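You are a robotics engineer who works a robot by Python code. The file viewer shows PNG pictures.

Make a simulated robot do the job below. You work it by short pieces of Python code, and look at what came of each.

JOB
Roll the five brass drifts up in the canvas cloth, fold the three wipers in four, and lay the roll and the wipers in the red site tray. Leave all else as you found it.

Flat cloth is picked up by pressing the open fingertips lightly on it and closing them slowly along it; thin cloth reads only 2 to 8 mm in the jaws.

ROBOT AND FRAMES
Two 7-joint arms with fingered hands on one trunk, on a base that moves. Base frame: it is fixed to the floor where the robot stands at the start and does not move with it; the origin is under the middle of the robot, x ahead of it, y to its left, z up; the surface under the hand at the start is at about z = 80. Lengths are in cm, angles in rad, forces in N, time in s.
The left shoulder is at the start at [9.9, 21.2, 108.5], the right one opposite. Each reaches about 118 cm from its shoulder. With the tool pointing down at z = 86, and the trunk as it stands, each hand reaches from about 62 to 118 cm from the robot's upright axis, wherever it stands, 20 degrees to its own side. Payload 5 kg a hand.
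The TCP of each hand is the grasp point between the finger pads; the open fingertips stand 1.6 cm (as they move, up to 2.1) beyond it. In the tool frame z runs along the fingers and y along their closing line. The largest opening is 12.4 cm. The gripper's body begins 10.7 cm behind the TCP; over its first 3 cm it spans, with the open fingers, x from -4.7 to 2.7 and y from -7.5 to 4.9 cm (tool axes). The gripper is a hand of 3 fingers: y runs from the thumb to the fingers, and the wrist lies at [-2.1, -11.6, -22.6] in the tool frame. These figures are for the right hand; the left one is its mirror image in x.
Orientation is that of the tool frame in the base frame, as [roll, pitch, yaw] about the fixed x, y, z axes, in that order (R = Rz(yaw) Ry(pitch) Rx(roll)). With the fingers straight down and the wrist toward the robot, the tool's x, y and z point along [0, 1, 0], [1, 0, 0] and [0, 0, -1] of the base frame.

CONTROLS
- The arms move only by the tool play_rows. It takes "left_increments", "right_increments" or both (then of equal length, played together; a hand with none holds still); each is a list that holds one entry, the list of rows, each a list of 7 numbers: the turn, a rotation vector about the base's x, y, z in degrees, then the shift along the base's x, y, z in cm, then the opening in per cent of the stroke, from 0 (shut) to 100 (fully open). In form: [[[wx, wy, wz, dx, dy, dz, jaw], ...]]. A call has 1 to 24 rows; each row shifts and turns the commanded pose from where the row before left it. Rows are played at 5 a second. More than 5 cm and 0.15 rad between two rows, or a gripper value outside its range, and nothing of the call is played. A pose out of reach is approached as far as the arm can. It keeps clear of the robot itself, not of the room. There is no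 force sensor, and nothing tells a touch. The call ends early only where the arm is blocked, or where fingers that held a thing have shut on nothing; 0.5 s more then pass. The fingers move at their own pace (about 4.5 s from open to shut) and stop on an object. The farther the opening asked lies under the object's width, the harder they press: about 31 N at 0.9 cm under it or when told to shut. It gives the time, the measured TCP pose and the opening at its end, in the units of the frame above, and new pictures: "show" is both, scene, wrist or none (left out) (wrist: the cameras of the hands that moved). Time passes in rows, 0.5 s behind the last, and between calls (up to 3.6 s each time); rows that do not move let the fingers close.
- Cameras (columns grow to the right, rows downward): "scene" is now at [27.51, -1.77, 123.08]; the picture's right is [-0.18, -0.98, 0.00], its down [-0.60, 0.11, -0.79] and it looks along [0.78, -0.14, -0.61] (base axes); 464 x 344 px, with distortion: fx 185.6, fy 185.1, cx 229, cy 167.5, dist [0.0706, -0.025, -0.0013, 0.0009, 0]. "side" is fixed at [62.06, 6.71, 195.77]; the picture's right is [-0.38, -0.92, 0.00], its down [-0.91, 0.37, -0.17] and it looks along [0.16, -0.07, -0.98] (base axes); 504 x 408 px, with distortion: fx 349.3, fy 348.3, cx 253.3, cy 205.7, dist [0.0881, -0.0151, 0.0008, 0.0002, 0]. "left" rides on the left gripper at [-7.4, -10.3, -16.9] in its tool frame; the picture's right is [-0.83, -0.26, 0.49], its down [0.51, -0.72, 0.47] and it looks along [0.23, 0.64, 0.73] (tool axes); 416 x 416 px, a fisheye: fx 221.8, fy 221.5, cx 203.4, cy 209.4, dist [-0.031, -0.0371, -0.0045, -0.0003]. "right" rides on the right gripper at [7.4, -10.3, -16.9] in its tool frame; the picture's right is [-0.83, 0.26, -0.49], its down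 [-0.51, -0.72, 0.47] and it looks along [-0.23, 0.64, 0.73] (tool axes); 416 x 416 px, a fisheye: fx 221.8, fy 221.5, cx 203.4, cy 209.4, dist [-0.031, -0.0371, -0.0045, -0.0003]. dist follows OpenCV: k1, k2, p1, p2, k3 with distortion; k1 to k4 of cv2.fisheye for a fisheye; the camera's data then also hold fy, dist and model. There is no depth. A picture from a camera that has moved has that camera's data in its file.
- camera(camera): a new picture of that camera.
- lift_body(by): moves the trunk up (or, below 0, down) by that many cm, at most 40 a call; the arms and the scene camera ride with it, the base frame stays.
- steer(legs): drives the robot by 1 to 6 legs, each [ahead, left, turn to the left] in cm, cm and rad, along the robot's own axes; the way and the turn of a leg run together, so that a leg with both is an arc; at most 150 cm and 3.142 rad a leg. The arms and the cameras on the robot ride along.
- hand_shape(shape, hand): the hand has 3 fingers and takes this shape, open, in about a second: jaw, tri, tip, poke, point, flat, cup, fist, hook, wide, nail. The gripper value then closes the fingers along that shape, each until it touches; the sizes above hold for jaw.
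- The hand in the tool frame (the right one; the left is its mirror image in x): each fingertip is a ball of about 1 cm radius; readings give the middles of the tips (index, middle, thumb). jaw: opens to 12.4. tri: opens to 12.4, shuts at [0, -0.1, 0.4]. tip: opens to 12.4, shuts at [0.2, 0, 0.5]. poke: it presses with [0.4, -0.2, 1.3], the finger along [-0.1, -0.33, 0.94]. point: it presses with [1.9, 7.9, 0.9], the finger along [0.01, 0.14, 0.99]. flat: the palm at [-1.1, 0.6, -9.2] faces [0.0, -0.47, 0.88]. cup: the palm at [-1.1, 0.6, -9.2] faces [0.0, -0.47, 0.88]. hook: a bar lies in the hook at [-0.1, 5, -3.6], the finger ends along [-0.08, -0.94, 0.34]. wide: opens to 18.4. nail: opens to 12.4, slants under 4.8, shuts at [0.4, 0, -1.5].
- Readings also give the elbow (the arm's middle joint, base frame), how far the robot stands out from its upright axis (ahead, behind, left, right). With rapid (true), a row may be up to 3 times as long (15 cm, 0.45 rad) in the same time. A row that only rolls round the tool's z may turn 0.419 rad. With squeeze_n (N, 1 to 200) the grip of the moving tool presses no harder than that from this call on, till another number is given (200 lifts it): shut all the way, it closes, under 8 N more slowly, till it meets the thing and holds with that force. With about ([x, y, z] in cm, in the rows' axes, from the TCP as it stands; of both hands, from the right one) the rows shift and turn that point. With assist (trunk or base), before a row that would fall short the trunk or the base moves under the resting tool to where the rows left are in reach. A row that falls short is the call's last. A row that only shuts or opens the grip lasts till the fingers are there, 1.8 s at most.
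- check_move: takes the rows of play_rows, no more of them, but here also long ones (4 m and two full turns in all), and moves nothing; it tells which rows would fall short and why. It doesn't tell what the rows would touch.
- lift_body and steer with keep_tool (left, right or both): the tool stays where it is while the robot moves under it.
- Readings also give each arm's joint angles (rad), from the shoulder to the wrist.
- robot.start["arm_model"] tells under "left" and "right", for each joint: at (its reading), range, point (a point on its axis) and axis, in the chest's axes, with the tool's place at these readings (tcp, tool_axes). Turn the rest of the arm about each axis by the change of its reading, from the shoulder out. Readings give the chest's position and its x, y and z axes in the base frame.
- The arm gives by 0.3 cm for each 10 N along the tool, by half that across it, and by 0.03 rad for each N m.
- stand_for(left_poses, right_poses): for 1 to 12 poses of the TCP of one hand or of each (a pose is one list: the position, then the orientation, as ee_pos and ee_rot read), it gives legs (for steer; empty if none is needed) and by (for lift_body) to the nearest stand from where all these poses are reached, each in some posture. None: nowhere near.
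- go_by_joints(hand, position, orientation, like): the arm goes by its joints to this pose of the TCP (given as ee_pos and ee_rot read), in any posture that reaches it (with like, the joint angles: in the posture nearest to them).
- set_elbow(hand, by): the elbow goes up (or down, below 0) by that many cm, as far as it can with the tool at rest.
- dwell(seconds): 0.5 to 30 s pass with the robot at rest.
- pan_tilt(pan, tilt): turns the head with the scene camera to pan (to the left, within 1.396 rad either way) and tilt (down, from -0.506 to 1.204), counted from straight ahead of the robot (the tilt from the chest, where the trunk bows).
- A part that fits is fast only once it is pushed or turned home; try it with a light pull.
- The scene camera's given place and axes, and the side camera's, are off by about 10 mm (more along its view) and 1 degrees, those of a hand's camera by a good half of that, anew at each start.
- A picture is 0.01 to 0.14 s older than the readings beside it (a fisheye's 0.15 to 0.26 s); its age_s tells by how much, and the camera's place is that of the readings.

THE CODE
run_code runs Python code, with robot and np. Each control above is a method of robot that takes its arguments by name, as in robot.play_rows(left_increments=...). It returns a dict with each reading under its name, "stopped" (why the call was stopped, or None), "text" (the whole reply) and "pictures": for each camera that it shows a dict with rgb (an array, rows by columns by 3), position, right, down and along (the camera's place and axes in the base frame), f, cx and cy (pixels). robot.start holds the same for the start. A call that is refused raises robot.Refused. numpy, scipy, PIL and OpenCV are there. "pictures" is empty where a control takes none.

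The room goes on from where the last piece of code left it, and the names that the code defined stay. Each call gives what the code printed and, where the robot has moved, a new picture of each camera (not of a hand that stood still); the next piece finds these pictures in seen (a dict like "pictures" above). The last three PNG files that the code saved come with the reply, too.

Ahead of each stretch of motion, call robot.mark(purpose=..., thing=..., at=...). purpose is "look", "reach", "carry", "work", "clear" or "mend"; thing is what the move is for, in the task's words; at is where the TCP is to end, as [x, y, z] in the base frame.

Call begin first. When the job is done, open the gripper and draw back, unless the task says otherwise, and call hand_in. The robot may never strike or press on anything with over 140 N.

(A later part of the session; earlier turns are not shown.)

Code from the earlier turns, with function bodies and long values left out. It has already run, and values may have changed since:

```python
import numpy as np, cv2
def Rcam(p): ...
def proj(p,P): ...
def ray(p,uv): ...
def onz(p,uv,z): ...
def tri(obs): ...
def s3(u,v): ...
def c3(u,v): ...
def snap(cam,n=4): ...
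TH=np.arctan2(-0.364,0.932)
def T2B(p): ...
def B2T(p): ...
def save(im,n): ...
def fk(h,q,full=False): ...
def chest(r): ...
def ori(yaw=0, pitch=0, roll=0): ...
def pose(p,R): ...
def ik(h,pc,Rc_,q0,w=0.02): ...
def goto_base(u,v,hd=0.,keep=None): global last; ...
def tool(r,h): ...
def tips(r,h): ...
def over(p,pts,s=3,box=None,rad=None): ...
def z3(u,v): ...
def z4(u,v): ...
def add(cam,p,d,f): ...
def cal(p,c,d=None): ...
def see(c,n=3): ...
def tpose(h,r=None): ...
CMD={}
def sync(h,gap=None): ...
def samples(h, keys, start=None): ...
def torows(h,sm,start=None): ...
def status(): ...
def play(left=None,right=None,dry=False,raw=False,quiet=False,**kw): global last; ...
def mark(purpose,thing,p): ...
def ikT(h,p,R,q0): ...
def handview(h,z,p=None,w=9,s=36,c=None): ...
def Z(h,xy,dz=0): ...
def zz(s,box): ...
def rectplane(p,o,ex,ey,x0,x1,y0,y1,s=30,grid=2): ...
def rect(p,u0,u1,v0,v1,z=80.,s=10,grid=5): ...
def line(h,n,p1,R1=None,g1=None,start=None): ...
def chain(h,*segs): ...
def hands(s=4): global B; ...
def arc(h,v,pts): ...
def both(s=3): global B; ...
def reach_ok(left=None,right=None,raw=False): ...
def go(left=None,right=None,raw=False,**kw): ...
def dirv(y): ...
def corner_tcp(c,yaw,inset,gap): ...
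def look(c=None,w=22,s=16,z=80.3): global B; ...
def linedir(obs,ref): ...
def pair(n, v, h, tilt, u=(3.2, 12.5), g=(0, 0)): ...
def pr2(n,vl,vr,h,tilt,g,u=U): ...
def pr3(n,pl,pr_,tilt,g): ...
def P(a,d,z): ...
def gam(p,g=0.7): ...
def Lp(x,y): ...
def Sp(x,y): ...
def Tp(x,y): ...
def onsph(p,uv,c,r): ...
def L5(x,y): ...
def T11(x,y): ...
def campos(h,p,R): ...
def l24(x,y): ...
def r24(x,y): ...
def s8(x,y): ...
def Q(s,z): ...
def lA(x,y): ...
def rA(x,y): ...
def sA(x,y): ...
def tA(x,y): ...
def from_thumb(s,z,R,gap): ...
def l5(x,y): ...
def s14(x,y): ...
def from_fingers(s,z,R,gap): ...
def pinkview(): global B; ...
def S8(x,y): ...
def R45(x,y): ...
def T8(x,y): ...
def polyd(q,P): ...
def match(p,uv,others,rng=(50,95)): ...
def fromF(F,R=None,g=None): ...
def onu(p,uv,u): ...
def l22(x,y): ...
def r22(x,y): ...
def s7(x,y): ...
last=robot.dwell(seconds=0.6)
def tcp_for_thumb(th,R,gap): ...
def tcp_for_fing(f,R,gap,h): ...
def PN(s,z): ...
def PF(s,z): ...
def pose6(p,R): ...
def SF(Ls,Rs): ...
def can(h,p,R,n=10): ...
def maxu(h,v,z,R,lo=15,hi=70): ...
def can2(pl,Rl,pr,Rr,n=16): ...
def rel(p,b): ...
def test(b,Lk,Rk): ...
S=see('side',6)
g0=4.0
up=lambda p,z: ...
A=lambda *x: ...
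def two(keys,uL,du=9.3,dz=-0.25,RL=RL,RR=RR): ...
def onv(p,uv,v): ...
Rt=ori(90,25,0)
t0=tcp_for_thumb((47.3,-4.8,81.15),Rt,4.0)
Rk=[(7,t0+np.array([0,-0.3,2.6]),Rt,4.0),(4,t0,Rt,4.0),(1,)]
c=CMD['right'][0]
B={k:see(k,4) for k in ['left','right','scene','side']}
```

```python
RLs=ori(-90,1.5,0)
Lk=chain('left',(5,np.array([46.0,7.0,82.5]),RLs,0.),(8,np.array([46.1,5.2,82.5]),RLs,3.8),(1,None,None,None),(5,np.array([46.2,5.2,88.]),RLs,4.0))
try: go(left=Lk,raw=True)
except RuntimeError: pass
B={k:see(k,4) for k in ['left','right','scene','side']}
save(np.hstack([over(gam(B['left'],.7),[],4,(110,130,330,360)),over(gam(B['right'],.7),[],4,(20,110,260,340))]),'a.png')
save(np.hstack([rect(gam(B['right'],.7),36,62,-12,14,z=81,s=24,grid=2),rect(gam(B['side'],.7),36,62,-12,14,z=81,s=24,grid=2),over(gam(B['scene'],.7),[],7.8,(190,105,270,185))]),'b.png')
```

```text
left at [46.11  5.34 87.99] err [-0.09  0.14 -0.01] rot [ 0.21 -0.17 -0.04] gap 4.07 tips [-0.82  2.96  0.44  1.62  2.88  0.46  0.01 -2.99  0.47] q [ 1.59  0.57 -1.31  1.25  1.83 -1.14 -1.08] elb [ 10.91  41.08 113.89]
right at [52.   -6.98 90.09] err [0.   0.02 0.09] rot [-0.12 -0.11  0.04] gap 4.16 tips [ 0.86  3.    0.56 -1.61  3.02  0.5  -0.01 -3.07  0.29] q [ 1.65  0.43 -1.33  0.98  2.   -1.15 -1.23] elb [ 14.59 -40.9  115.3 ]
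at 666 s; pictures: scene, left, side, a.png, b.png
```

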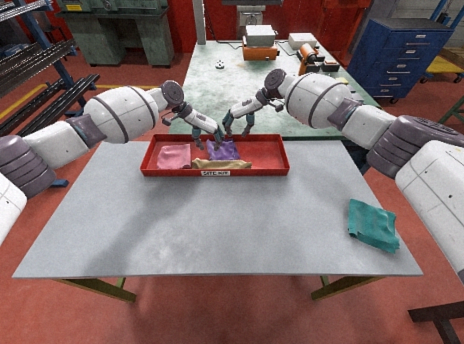

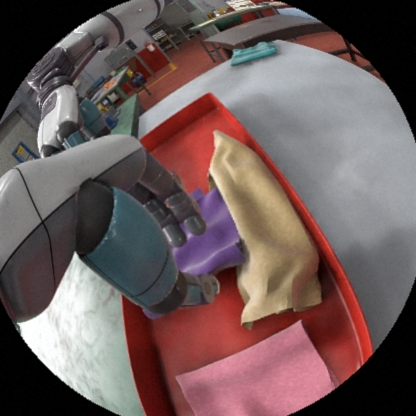

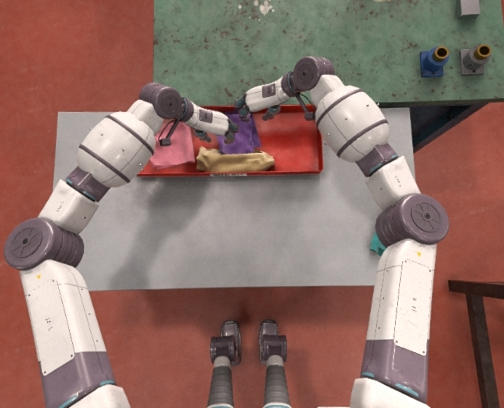

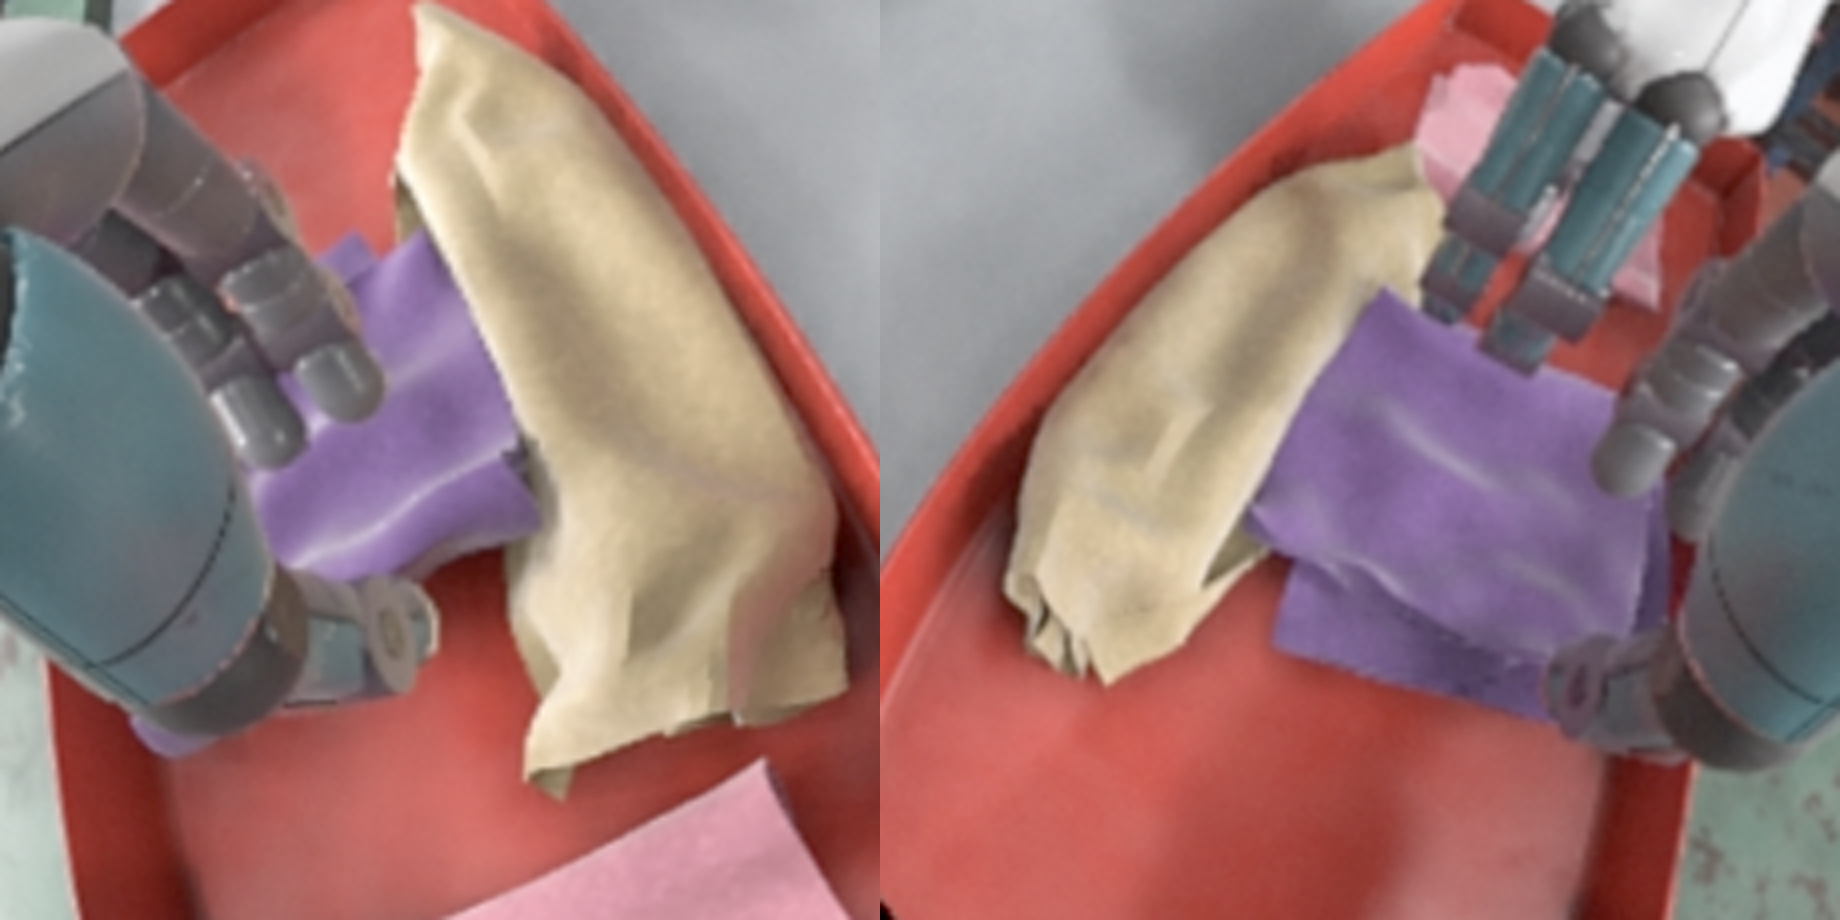

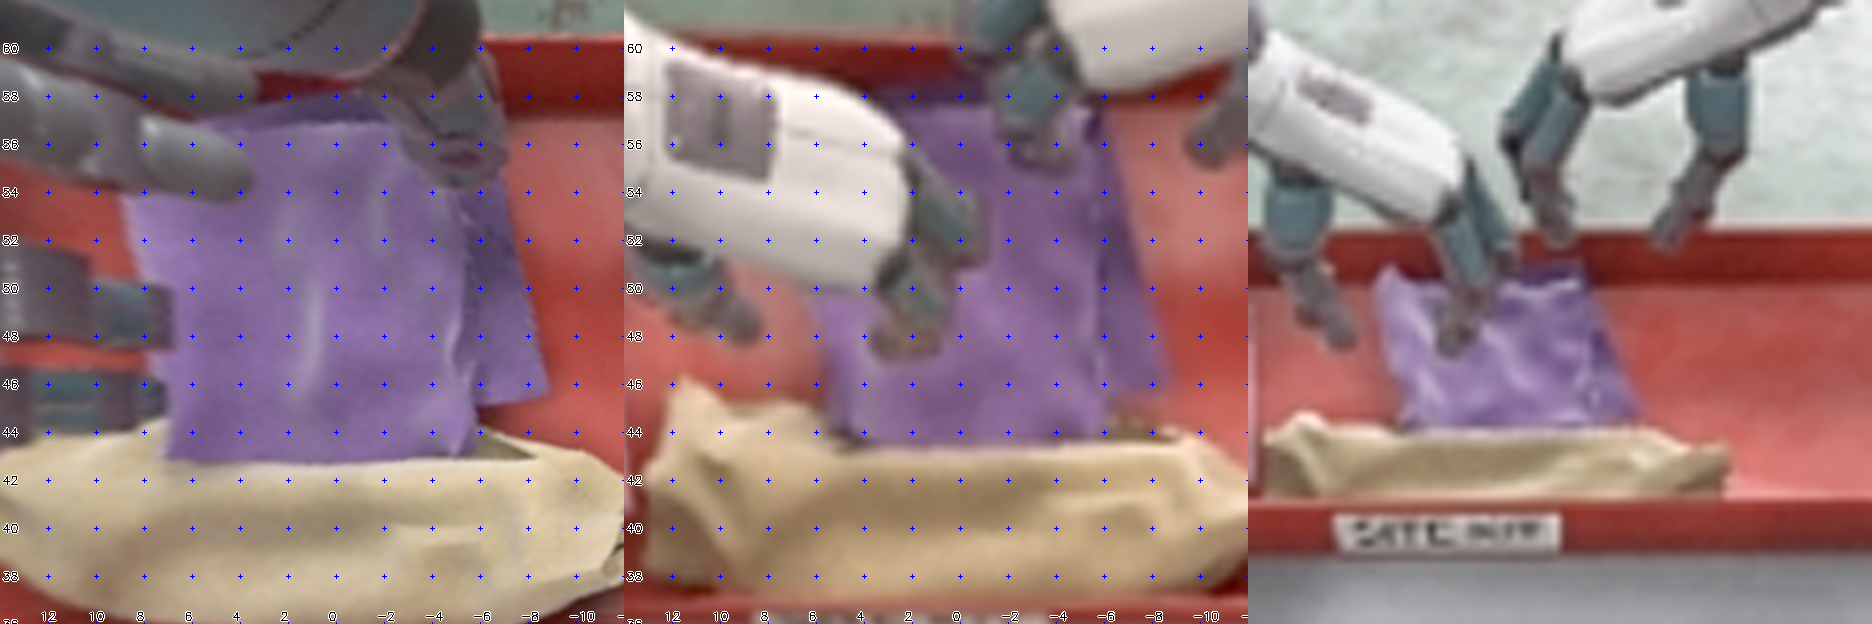

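```python
B={k:see(k,6) for k in ['left','right','scene','side']}
save(np.vstack([rect(gam(B['left'],.8),33,50,-18,18,z=82,s=34,grid=2),rect(gam(B['side'],.8),33,50,-18,18,z=82,s=34,grid=2)]),'d.png')
save(np.hstack([over(gam(B['left'],.7),[],8,(205,235,335,345)),over(gam(B['right'],.7),[],8,(40,200,150,310))]),'e.png')
```

```text
at 666 s; pictures: d.png, e.png
```

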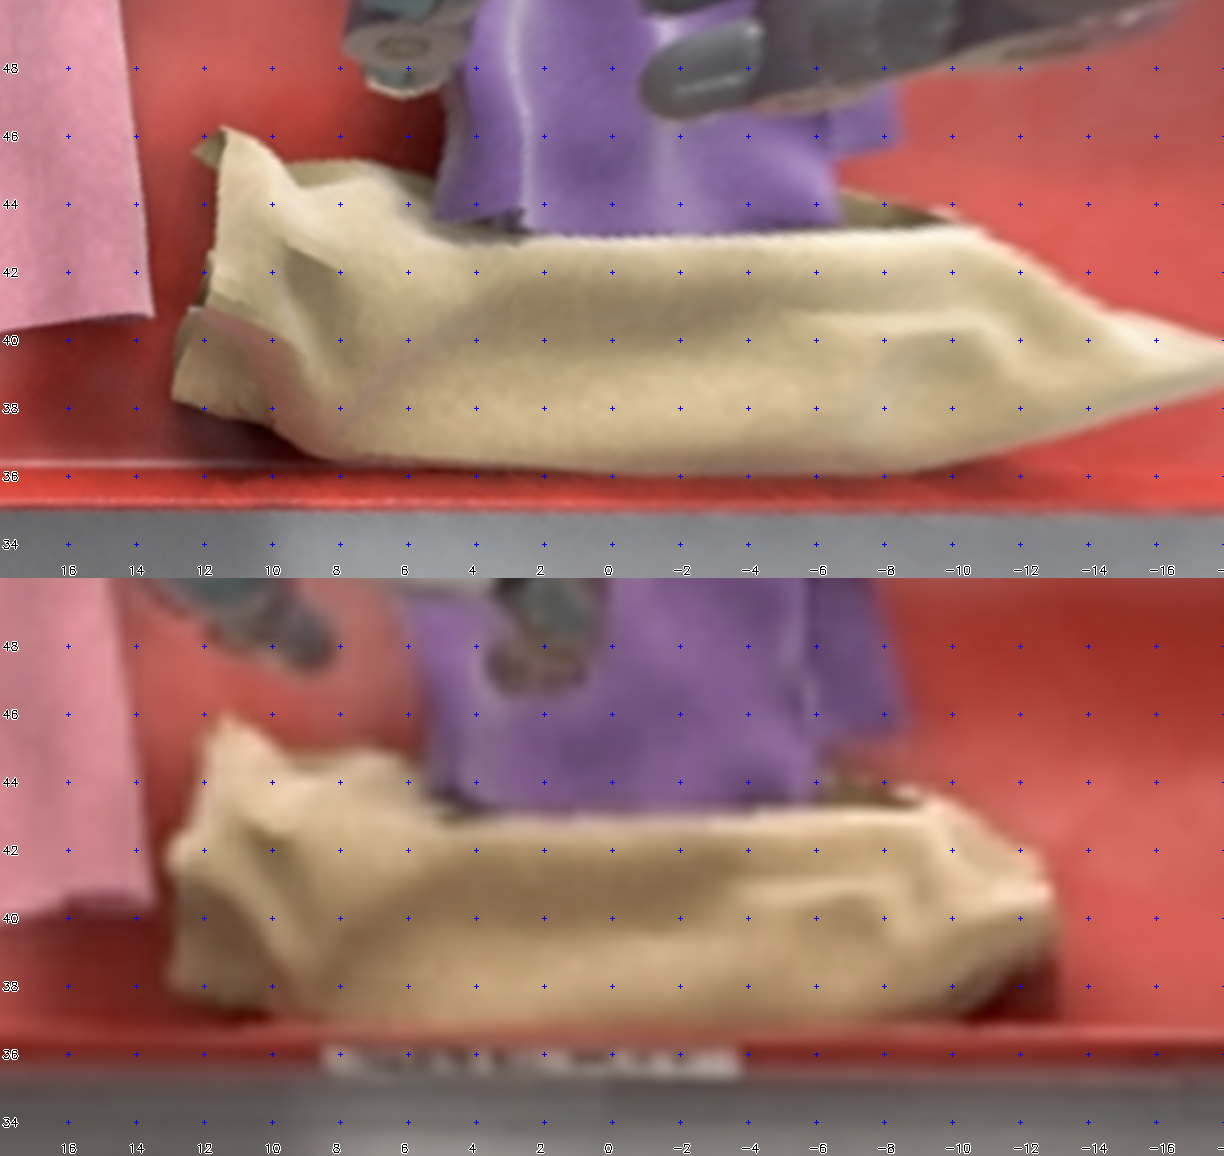

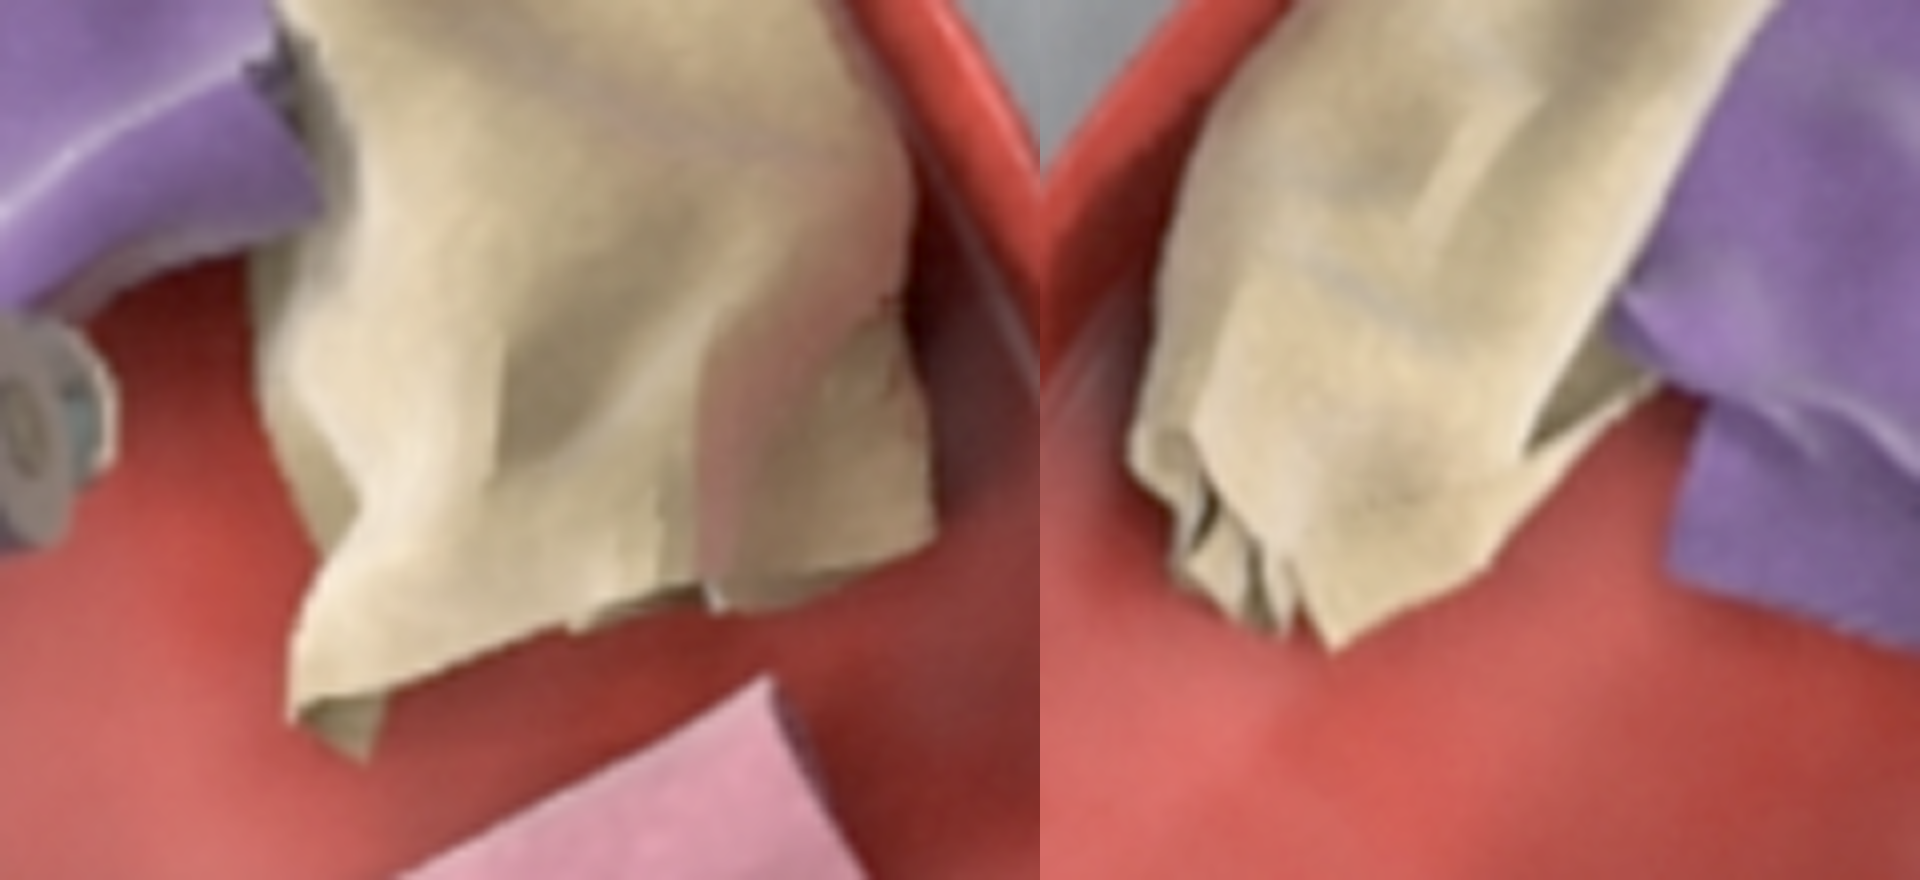

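```python
Sd=B['side']
save(np.hstack([over(Sd,[],4,(384,240,504,408)),over(B['scene'],[],6,(344,232,464,344)),over(B['left'],[],6,(190,0,330,112))]),'a.png')
save(rect(S,0,28,-66,-38,z=80.8,s=28,grid=2),'b.png')
```

```text
at 666 s; pictures: b.png
```

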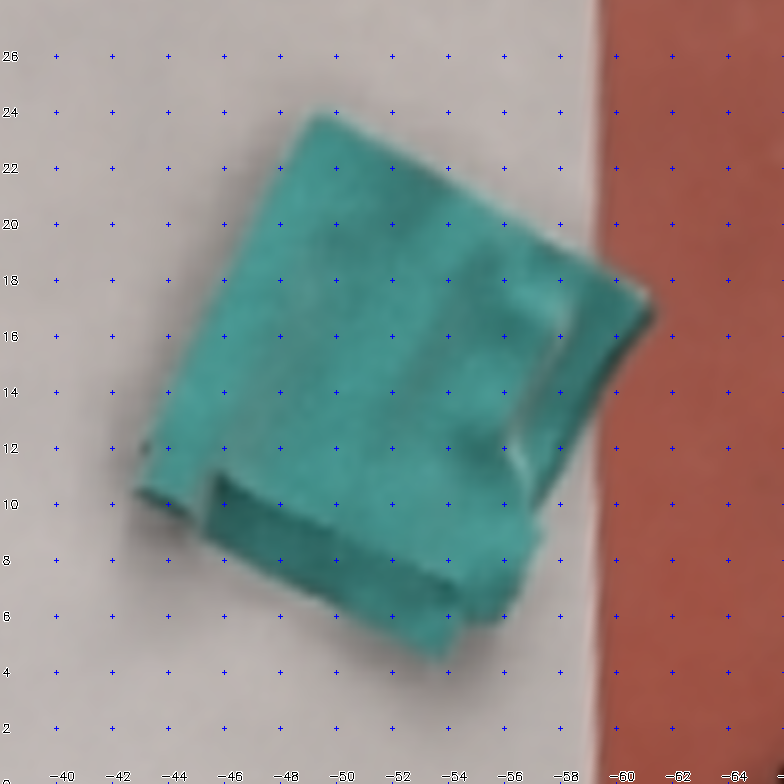

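```python
save(np.hstack([over(Sd,[],4,(384,240,504,408)),over(B['left'],[],6,(190,0,330,112))]),'d.png')
save(over(gam(B['scene'],.8),[],10,(335,185,415,265)),'e.png')
for z in (0,70,80,85,90): print(z,B2T(onz(Sd,np.array([[449,281.],[449,292],[503,283]]),z)).round(1).tolist())
```

```text
0 [[-4.0, -109.4, 0.0], [-9.6, -108.6, 0.0], [-5.0, -136.3, 0.0]]
70 [[-0.3, -72.1, 70.0], [-3.9, -71.6, 70.0], [-1.0, -89.3, 70.0]]
80 [[0.2, -66.7, 80.0], [-3.1, -66.3, 80.0], [-0.4, -82.6, 80.0]]
85 [[0.5, -64.1, 85.0], [-2.7, -63.7, 85.0], [-0.1, -79.3, 85.0]]
90 [[0.7, -61.4, 90.0], [-2.3, -61.0, 90.0], [0.2, -75.9, 90.0]]
at 666 s; pictures: d.png, e.png
```

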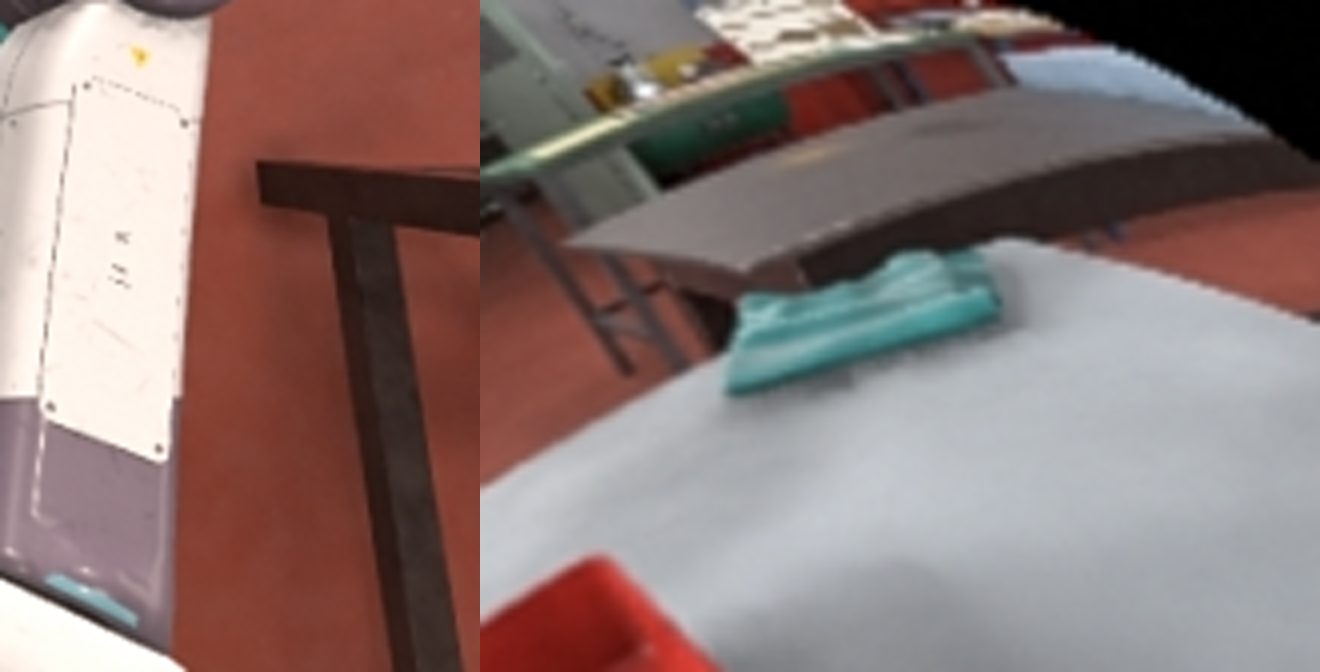

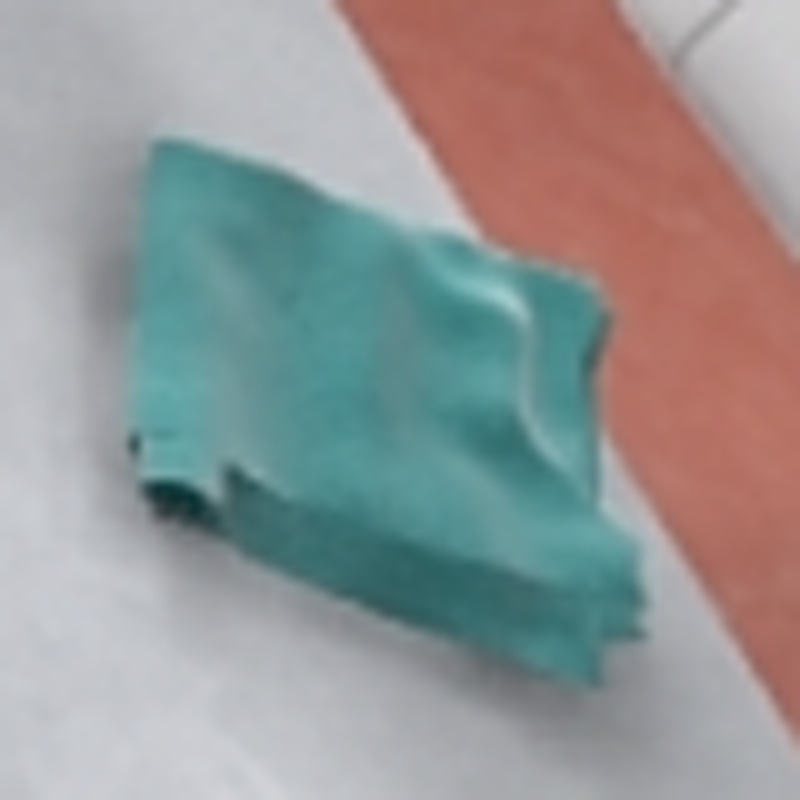

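```python
mark('reach','teal wiper',(13.1,-46.4,82))
r=goto_base(-34.5,-26,0.);print(r['stopped'],B2T([r['robot x, y, heading'][0],r['robot x, y, heading'][1],0]),r['robot x, y, heading'][2]-TH)
sync('left',4.0);sync('right',4.0);status()
RL=ori(-116.2,4,0);RR=ori(63.8,-1,0)
pR=np.array([13.07,-46.4,81.3]);pL=np.array([20.9,-50.3,81.6])
Rk=[(9,np.array([26,-41,91.5]),ori(76,3,0),g0),(6,np.array([14,-46.3,88.5]),ori(65,0,0),g0),(6,up(pR,84.6),RR,g0)]
Lk=[(9,np.array([39,-29,91.5]),ori(-100,2,0),g0),(6,np.array([25,-46.5,89]),ori(-113,3,0),g0),(6,up(pL,84.9),RL,g0)]
print(reach_ok(left=Lk,right=Rk));sm=play(left=Lk,right=Rk,dry=True)
for l,r_ in list(zip(sm['left'],sm['right']))[::2]:
    dd=l[1].T@(r_[0]-l[0]); print(dd.round(1),end=' ')
```

```text
None [-34.74 -26.23   0.  ] -0.004659736833973194
left at [ 46.   -17.97  87.98] err [0. 0. 0.] rot [0. 0. 0.] gap 4.07 tips [-0.82  2.96  0.44  1.62  2.88  0.46  0.01 -2.99  0.47] q [ 1.59  0.57 -1.31  1.25  1.84 -1.14 -1.07] elb [ 11.04  17.97 113.9 ]
right at [ 51.76 -30.28  90.05] err [0. 0. 0.] rot [0. 0. 0.] gap 4.16 tips [ 0.86  3.    0.56 -1.61  3.02  0.5  -0.01 -3.07  0.29] q [ 1.65  0.43 -1.33  0.98  2.   -1.15 -1.23] elb [ 14.08 -64.07 115.29]
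True
left 21 rows, max step 4.67 0.038
right 21 rows, max step 4.16 0.033
every row is in reach
left fingertips at the last pose, as now bent (base frame): [[56.9, -41.9, 84.7], [58.6, -43.6, 84.7], [61.8, -38.4, 84.3]]
right fingertips at the last pose, as now bent (base frame): [[55.5, -31.3, 84.1], [57.1, -33.0, 84.1], [51.5, -36.0, 84.4]]
[ 5.5 12.3 -1.7] [ 2.4 12.7 -1.2] [-2.5 13.4 -0.5] [-7.4 14.1  0.2] [-10.7  14.1   0.5] [-11.3  11.7   0.6] [-10.9   7.4   0.7] [-10.2   4.1   0.7] [-9.5  2.   0.6] [-9.   0.4  0.4] [-8.7 -0.1  0.3]
at 668 s; pictures: scene, right, left, side
```

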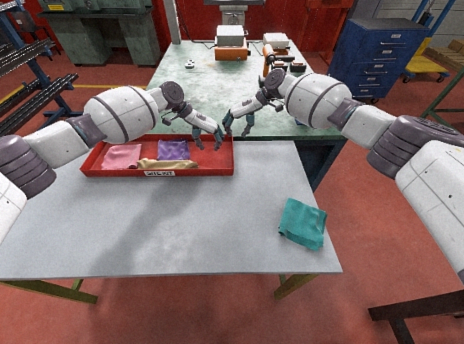

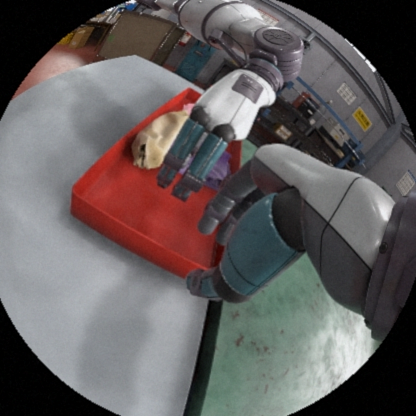

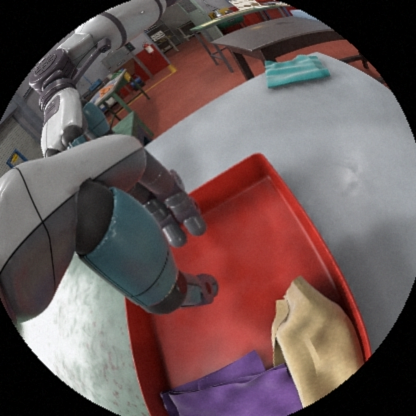

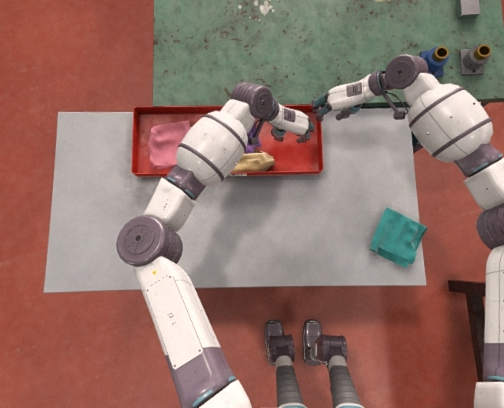

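```python
TB={k:see(k,3) for k in ['left','right']}
save(np.hstack([rect(TB['left'],33,61,-34,-2,z=80.4,s=24,grid=2),rect(TB['left'],33,61,-34,-2,z=84.7,s=24,grid=2)]),'d.png')
Rk=[(3,np.array([48,-36.5,91.5]),ori(88,7,0),g0),(7,np.array([26,-44,91.5]),ori(76,3,0),g0),(6,np.array([14,-46.5,88.5]),ori(65,0,0),g0),(6,up(pR,84.6),RR,g0)]
Lk=[(3,np.array([45.5,-19,90.5]),ori(-91,2,0),g0),(7,np.array([39,-29,91.5]),ori(-100,2,0),g0),(6,np.array([25,-46,89]),ori(-113,3,0),g0),(6,up(pL,84.9),RL,g0)]
go(left=Lk,right=Rk)
B={k:see(k) for k in ['left','right']}
save(np.hstack([handview('left',80.8,B['left']),handview('right',80.8,B['right'])]),'e.png')
```

```text
left at [ 20.92 -50.4   84.95] err [ 0.02 -0.1   0.05] rot [0.06 0.1  0.21] gap 4.07 tips [-0.82  2.96  0.44  1.62  2.88  0.46  0.01 -2.99  0.47] q [ 1.53  0.23 -1.48  1.56  1.66 -1.03 -0.85] elb [ 14.56   2.34 108.82]
right at [ 13.12 -46.5   84.66] err [ 0.05 -0.1   0.06] rot [ 0.25  0.01 -0.06] gap 4.16 tips [ 0.86  3.    0.56 -1.61  3.02  0.5  -0.01 -3.07  0.29] q [ 1.44  1.28 -1.54  2.27  1.22 -0.68 -0.12] elb [-14.42 -92.26 120.19]
at 673 s; pictures: scene, right, left, side, d.png, e.png
```

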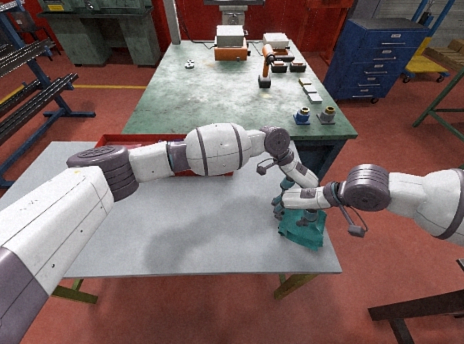

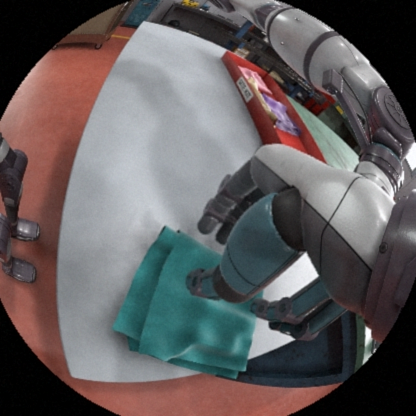

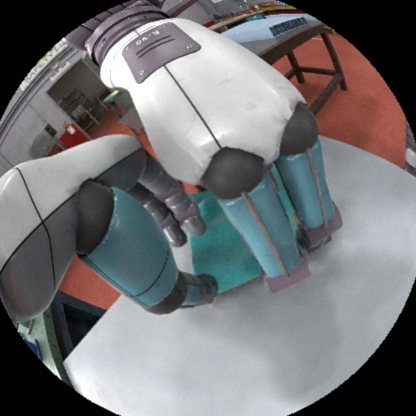

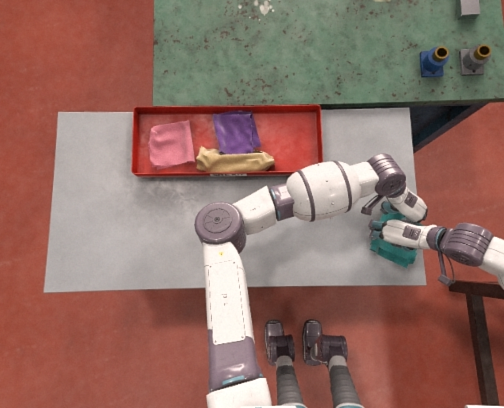

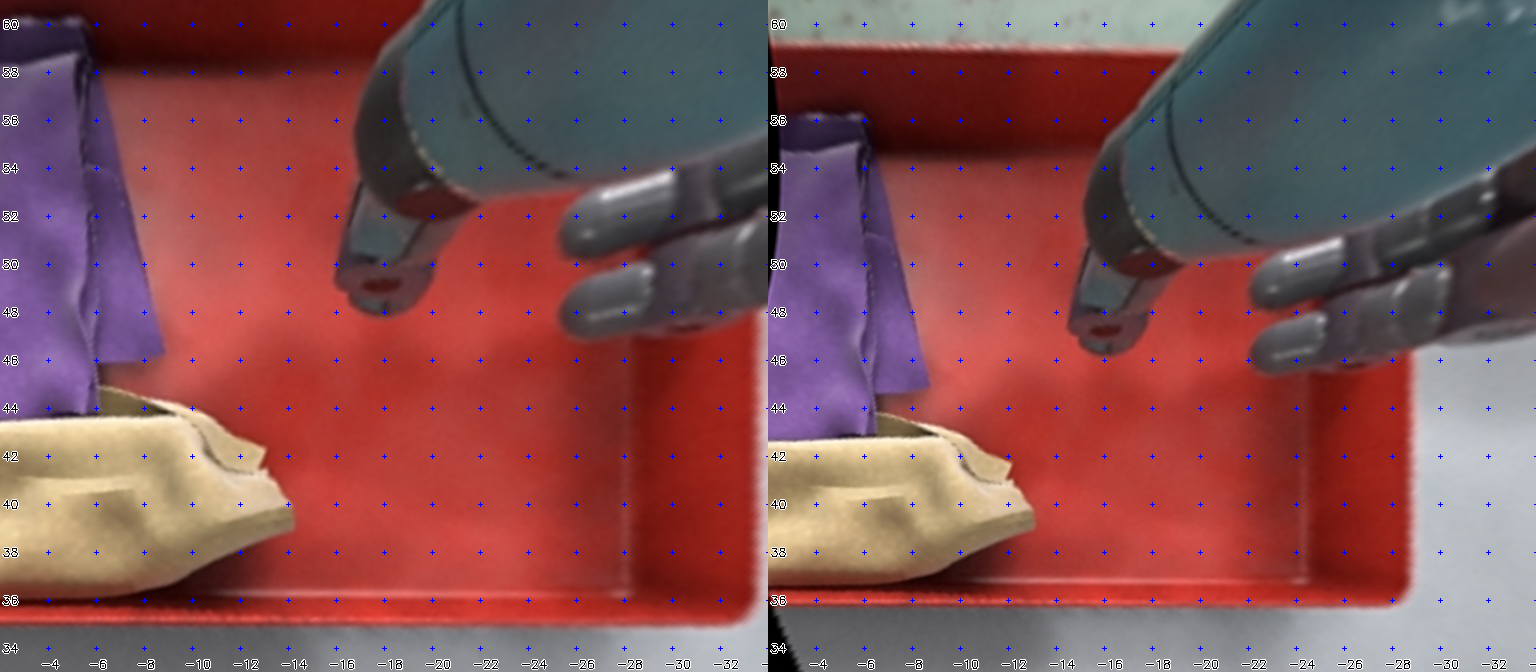

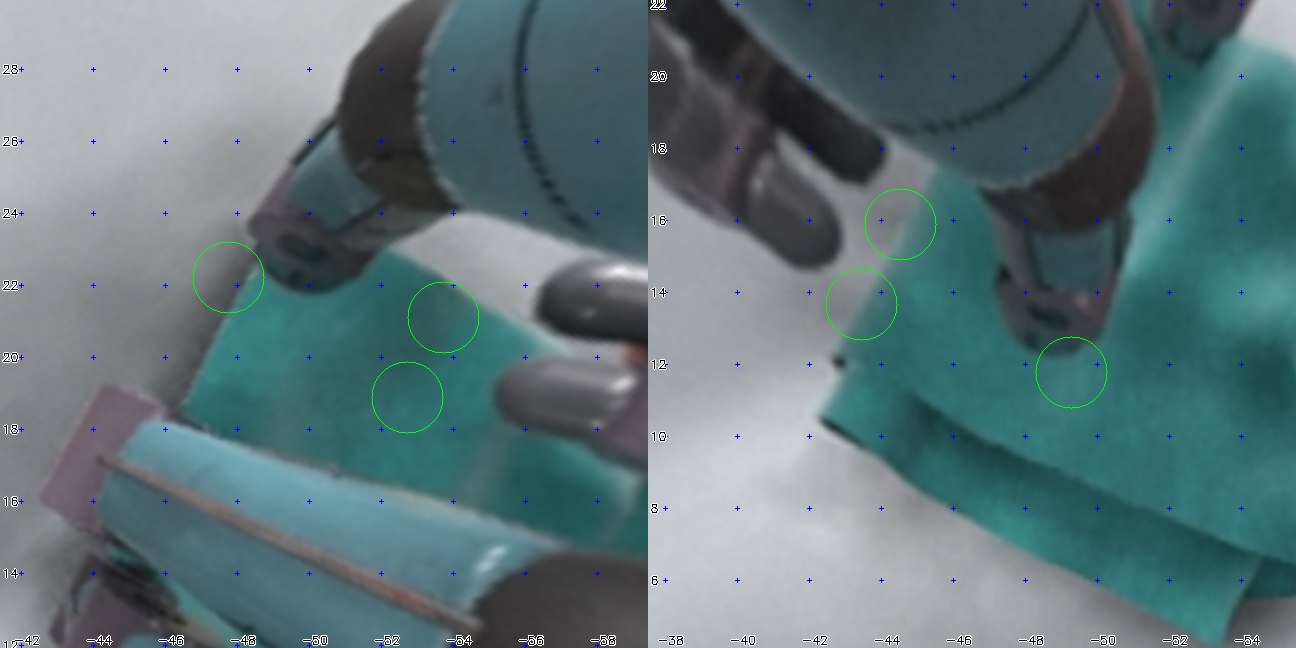

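```python
n_=np.array([0.442,0.897,0]);a_=np.array([0.897,-0.442,0])
pR=np.array([13.07,-46.4,81.35])+0.35*n_-0.2*a_;pL=np.array([20.9,-50.3,81.6])+0.35*n_-0.25*a_
go(left=[(5,pL,RL,g0),(1,)],right=[(5,pR,RR,g0),(1,)])
hands()
```

```text
left at [ 20.83 -50.03  81.96] err [-0.   -0.16  0.36] rot [ 0.37 -0.18  0.26] gap 4.09 tips [-0.82  2.96  0.44  1.62  2.88  0.46  0.04 -2.93  0.29] q [ 1.49  0.23 -1.49  1.54  1.64 -1.02 -0.89] elb [ 13.82   2.26 107.31]
right at [ 12.99 -46.09  81.68] err [-0.06 -0.1   0.33] rot [-0.42  0.08  0.06] gap 4.16 tips [ 0.84  2.7   0.43 -1.56  2.94  0.43 -0.09 -3.    0.22] q [ 1.4   1.25 -1.55  2.23  1.16 -0.66 -0.1 ] elb [-13.6  -91.62 118.69]
at 675 s; pictures: scene, right, left, side, a.png
```

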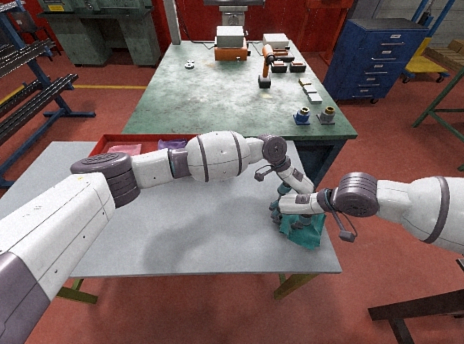

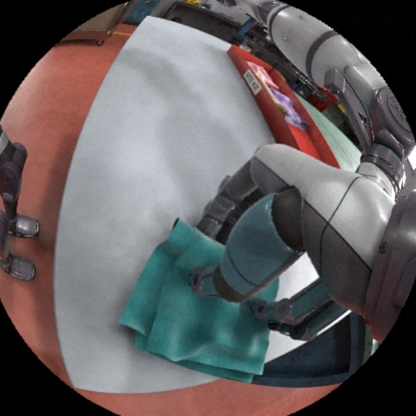

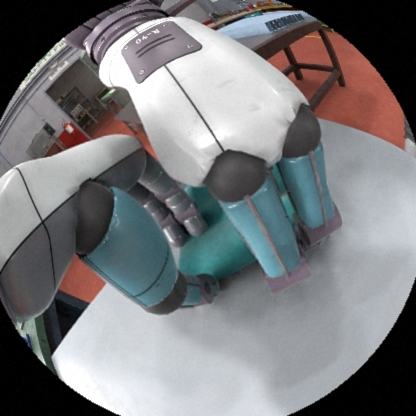

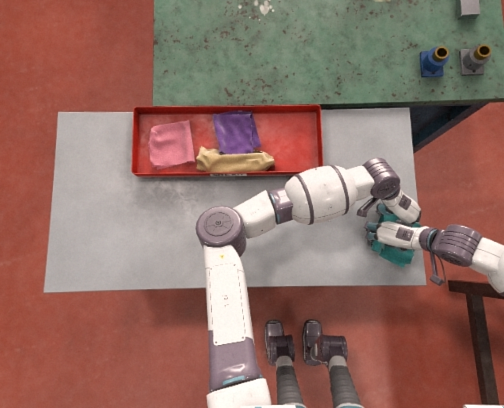

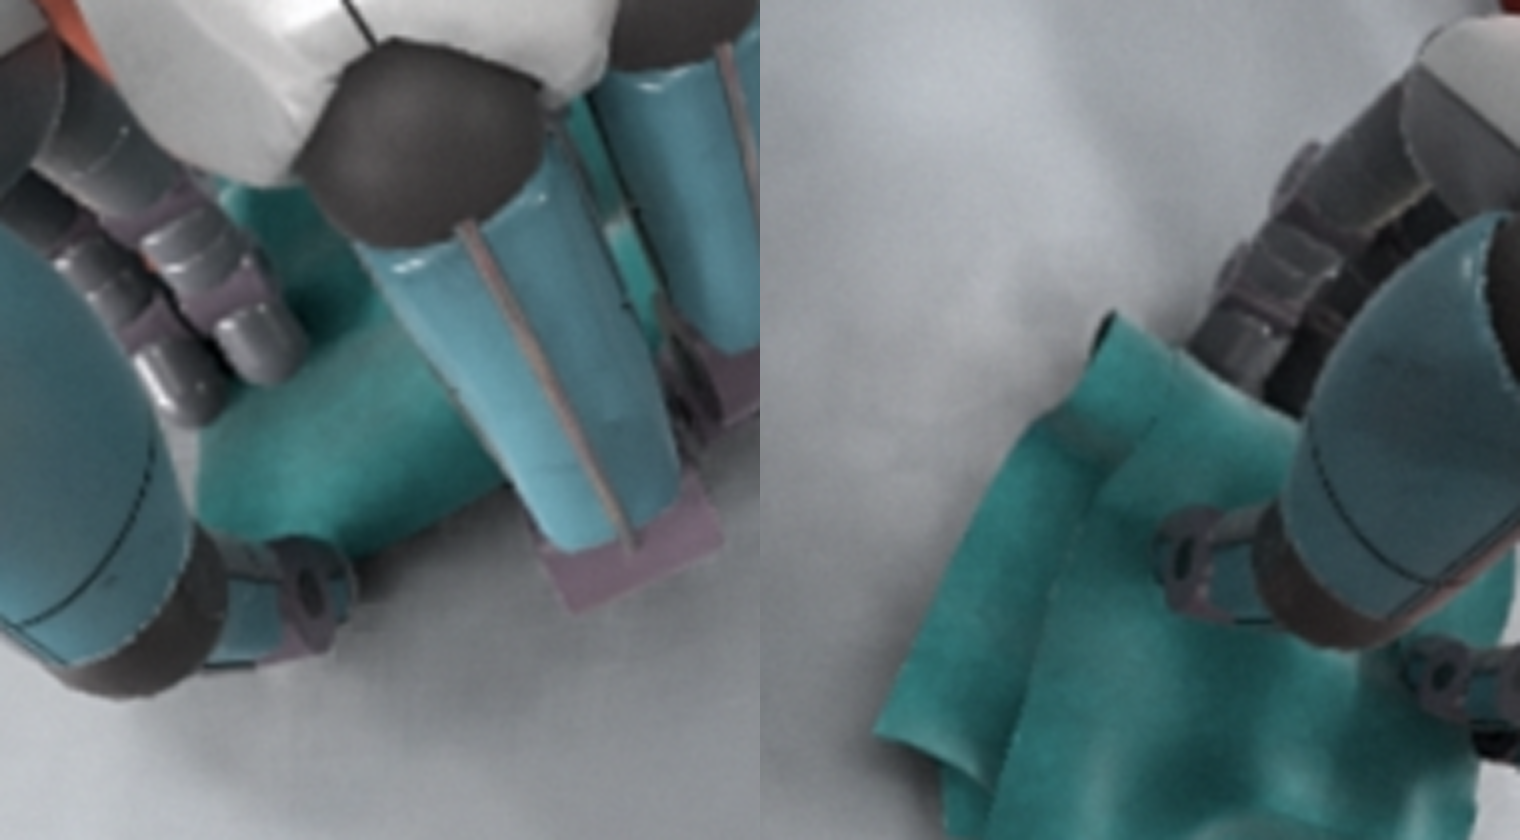

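```python
mark('carry','teal wiper',(49,-15,83))
pL[2]=81.65;pR[2]=81.38
Lk=chain('left',(9,pL-0.5*n_,RL,0.),(3,None,None,0.))
Rk=chain('right',(9,pR-0.5*n_,RR,0.),(3,None,None,0.))
go(left=Lk,right=Rk,raw=True,squeeze_n=200)
hands()
```

```text
left at [ 20.52 -50.44  81.97] err [-0.09 -0.12  0.32] rot [-0.04  0.15  0.09] gap 0.68 tips [-0.67  1.41  0.52  1.6   1.19  0.36 -0.11 -0.81  0.06] q [ 1.49  0.23 -1.49  1.54  1.64 -1.02 -0.89] elb [ 13.68   2.   107.01]
right at [ 12.86 -46.4   81.76] err [0.04 0.05 0.38] rot [ 0.25 -0.12  0.06] gap 0.88 tips [ 0.56  1.23  0.38 -1.6   1.21  0.39 -0.1  -1.03  0.15] q [ 1.39  1.26 -1.55  2.24  1.17 -0.64 -0.12] elb [-14.07 -91.8  118.91]
at 678 s; pictures: scene, right, left, side, a.png
```

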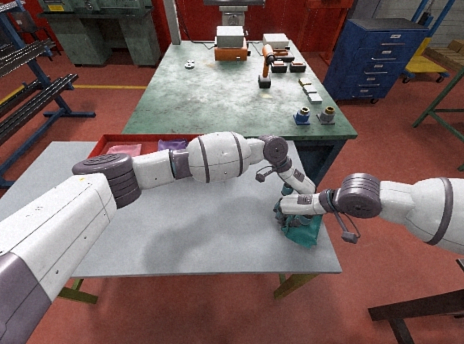

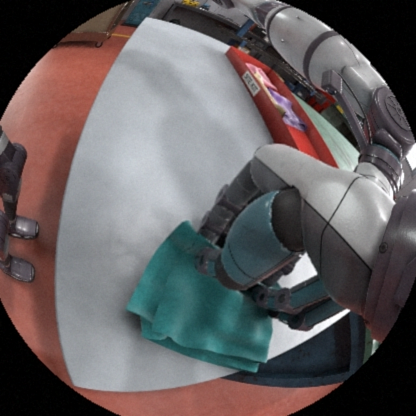

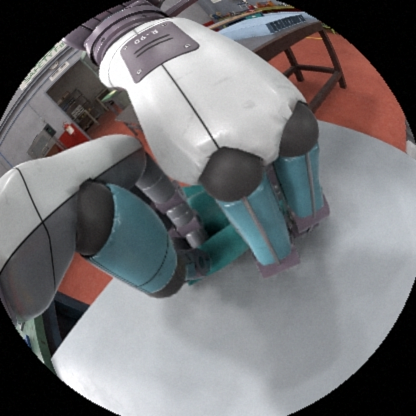

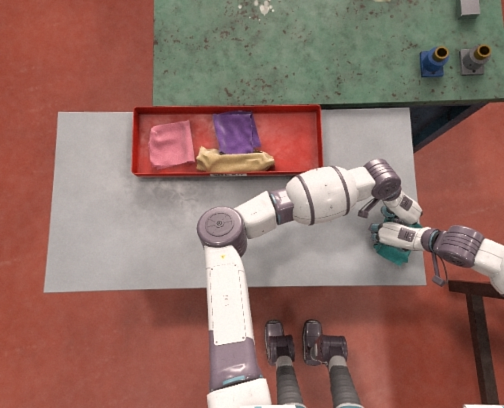

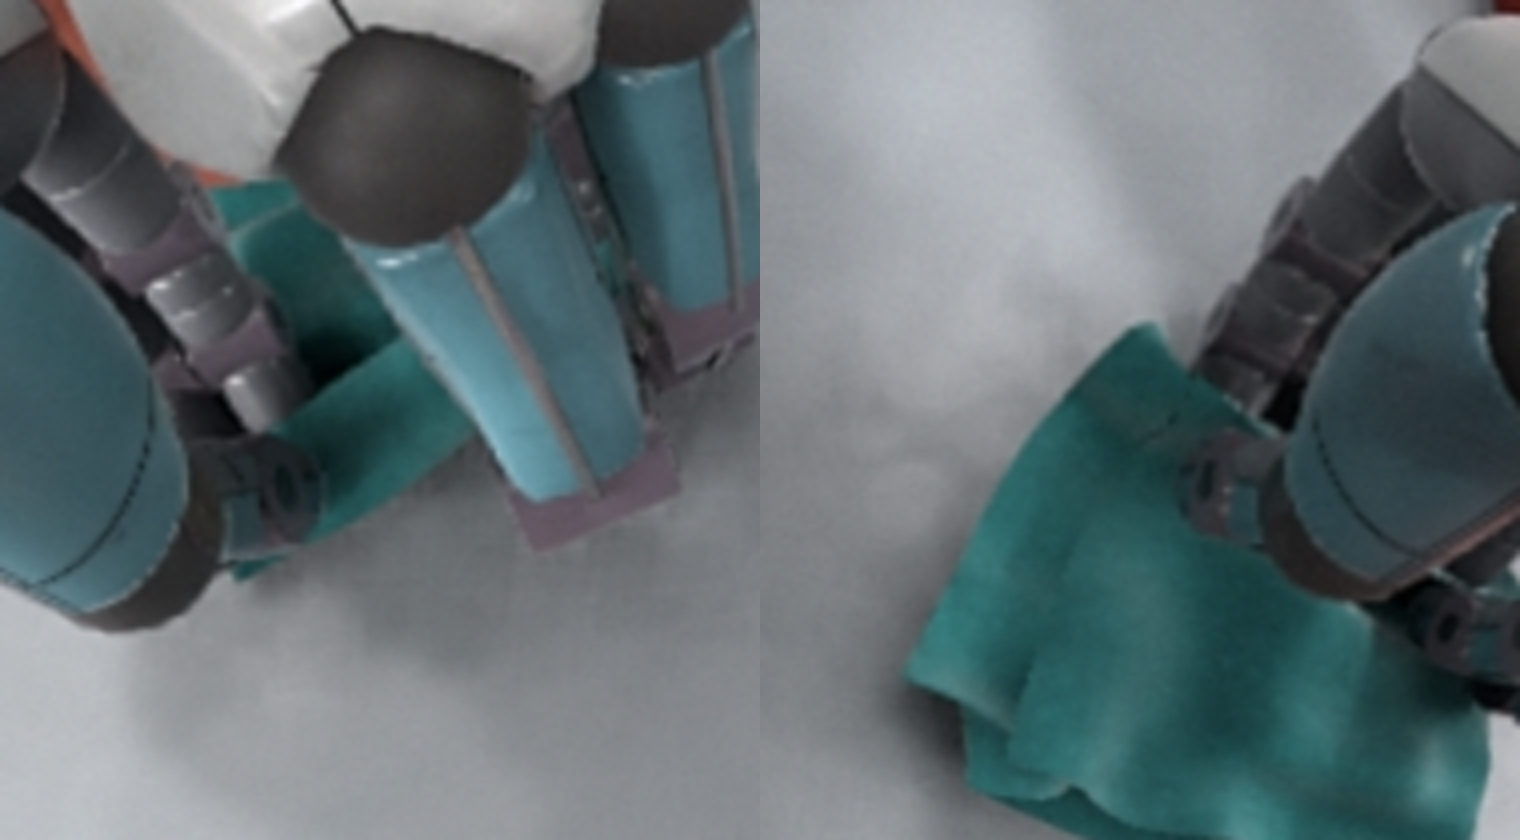

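```python
B={k:see(k,6) for k in ['left','right','scene']}
save(np.hstack([over(gam(B['left'],.55),[],9,(165,205,265,305)),over(gam(B['right'],.55),[],9,(210,260,310,360))]),'d.png')
save(np.hstack([rect(gam(B['left'],.6),12,28,-60,-42,z=80.8,s=44,grid=2),rect(gam(B['right'],.6),4,28,-64,-40,z=80.8,s=44,grid=2)[:704]]),'e.png')
print(B2T(tips(last,'left')).round(1),B2T(tips(last,'right')).round(1))
```

```text
[[ 19.3 -51.4  81.6]
 [ 21.4 -52.2  81.7]
 [ 20.8 -49.7  81.9]] [[ 12.9 -45.1  81.4]
 [ 14.8 -46.   81.4]
 [ 12.5 -47.4  81.6]]
at 678 s; pictures: d.png, e.png
```

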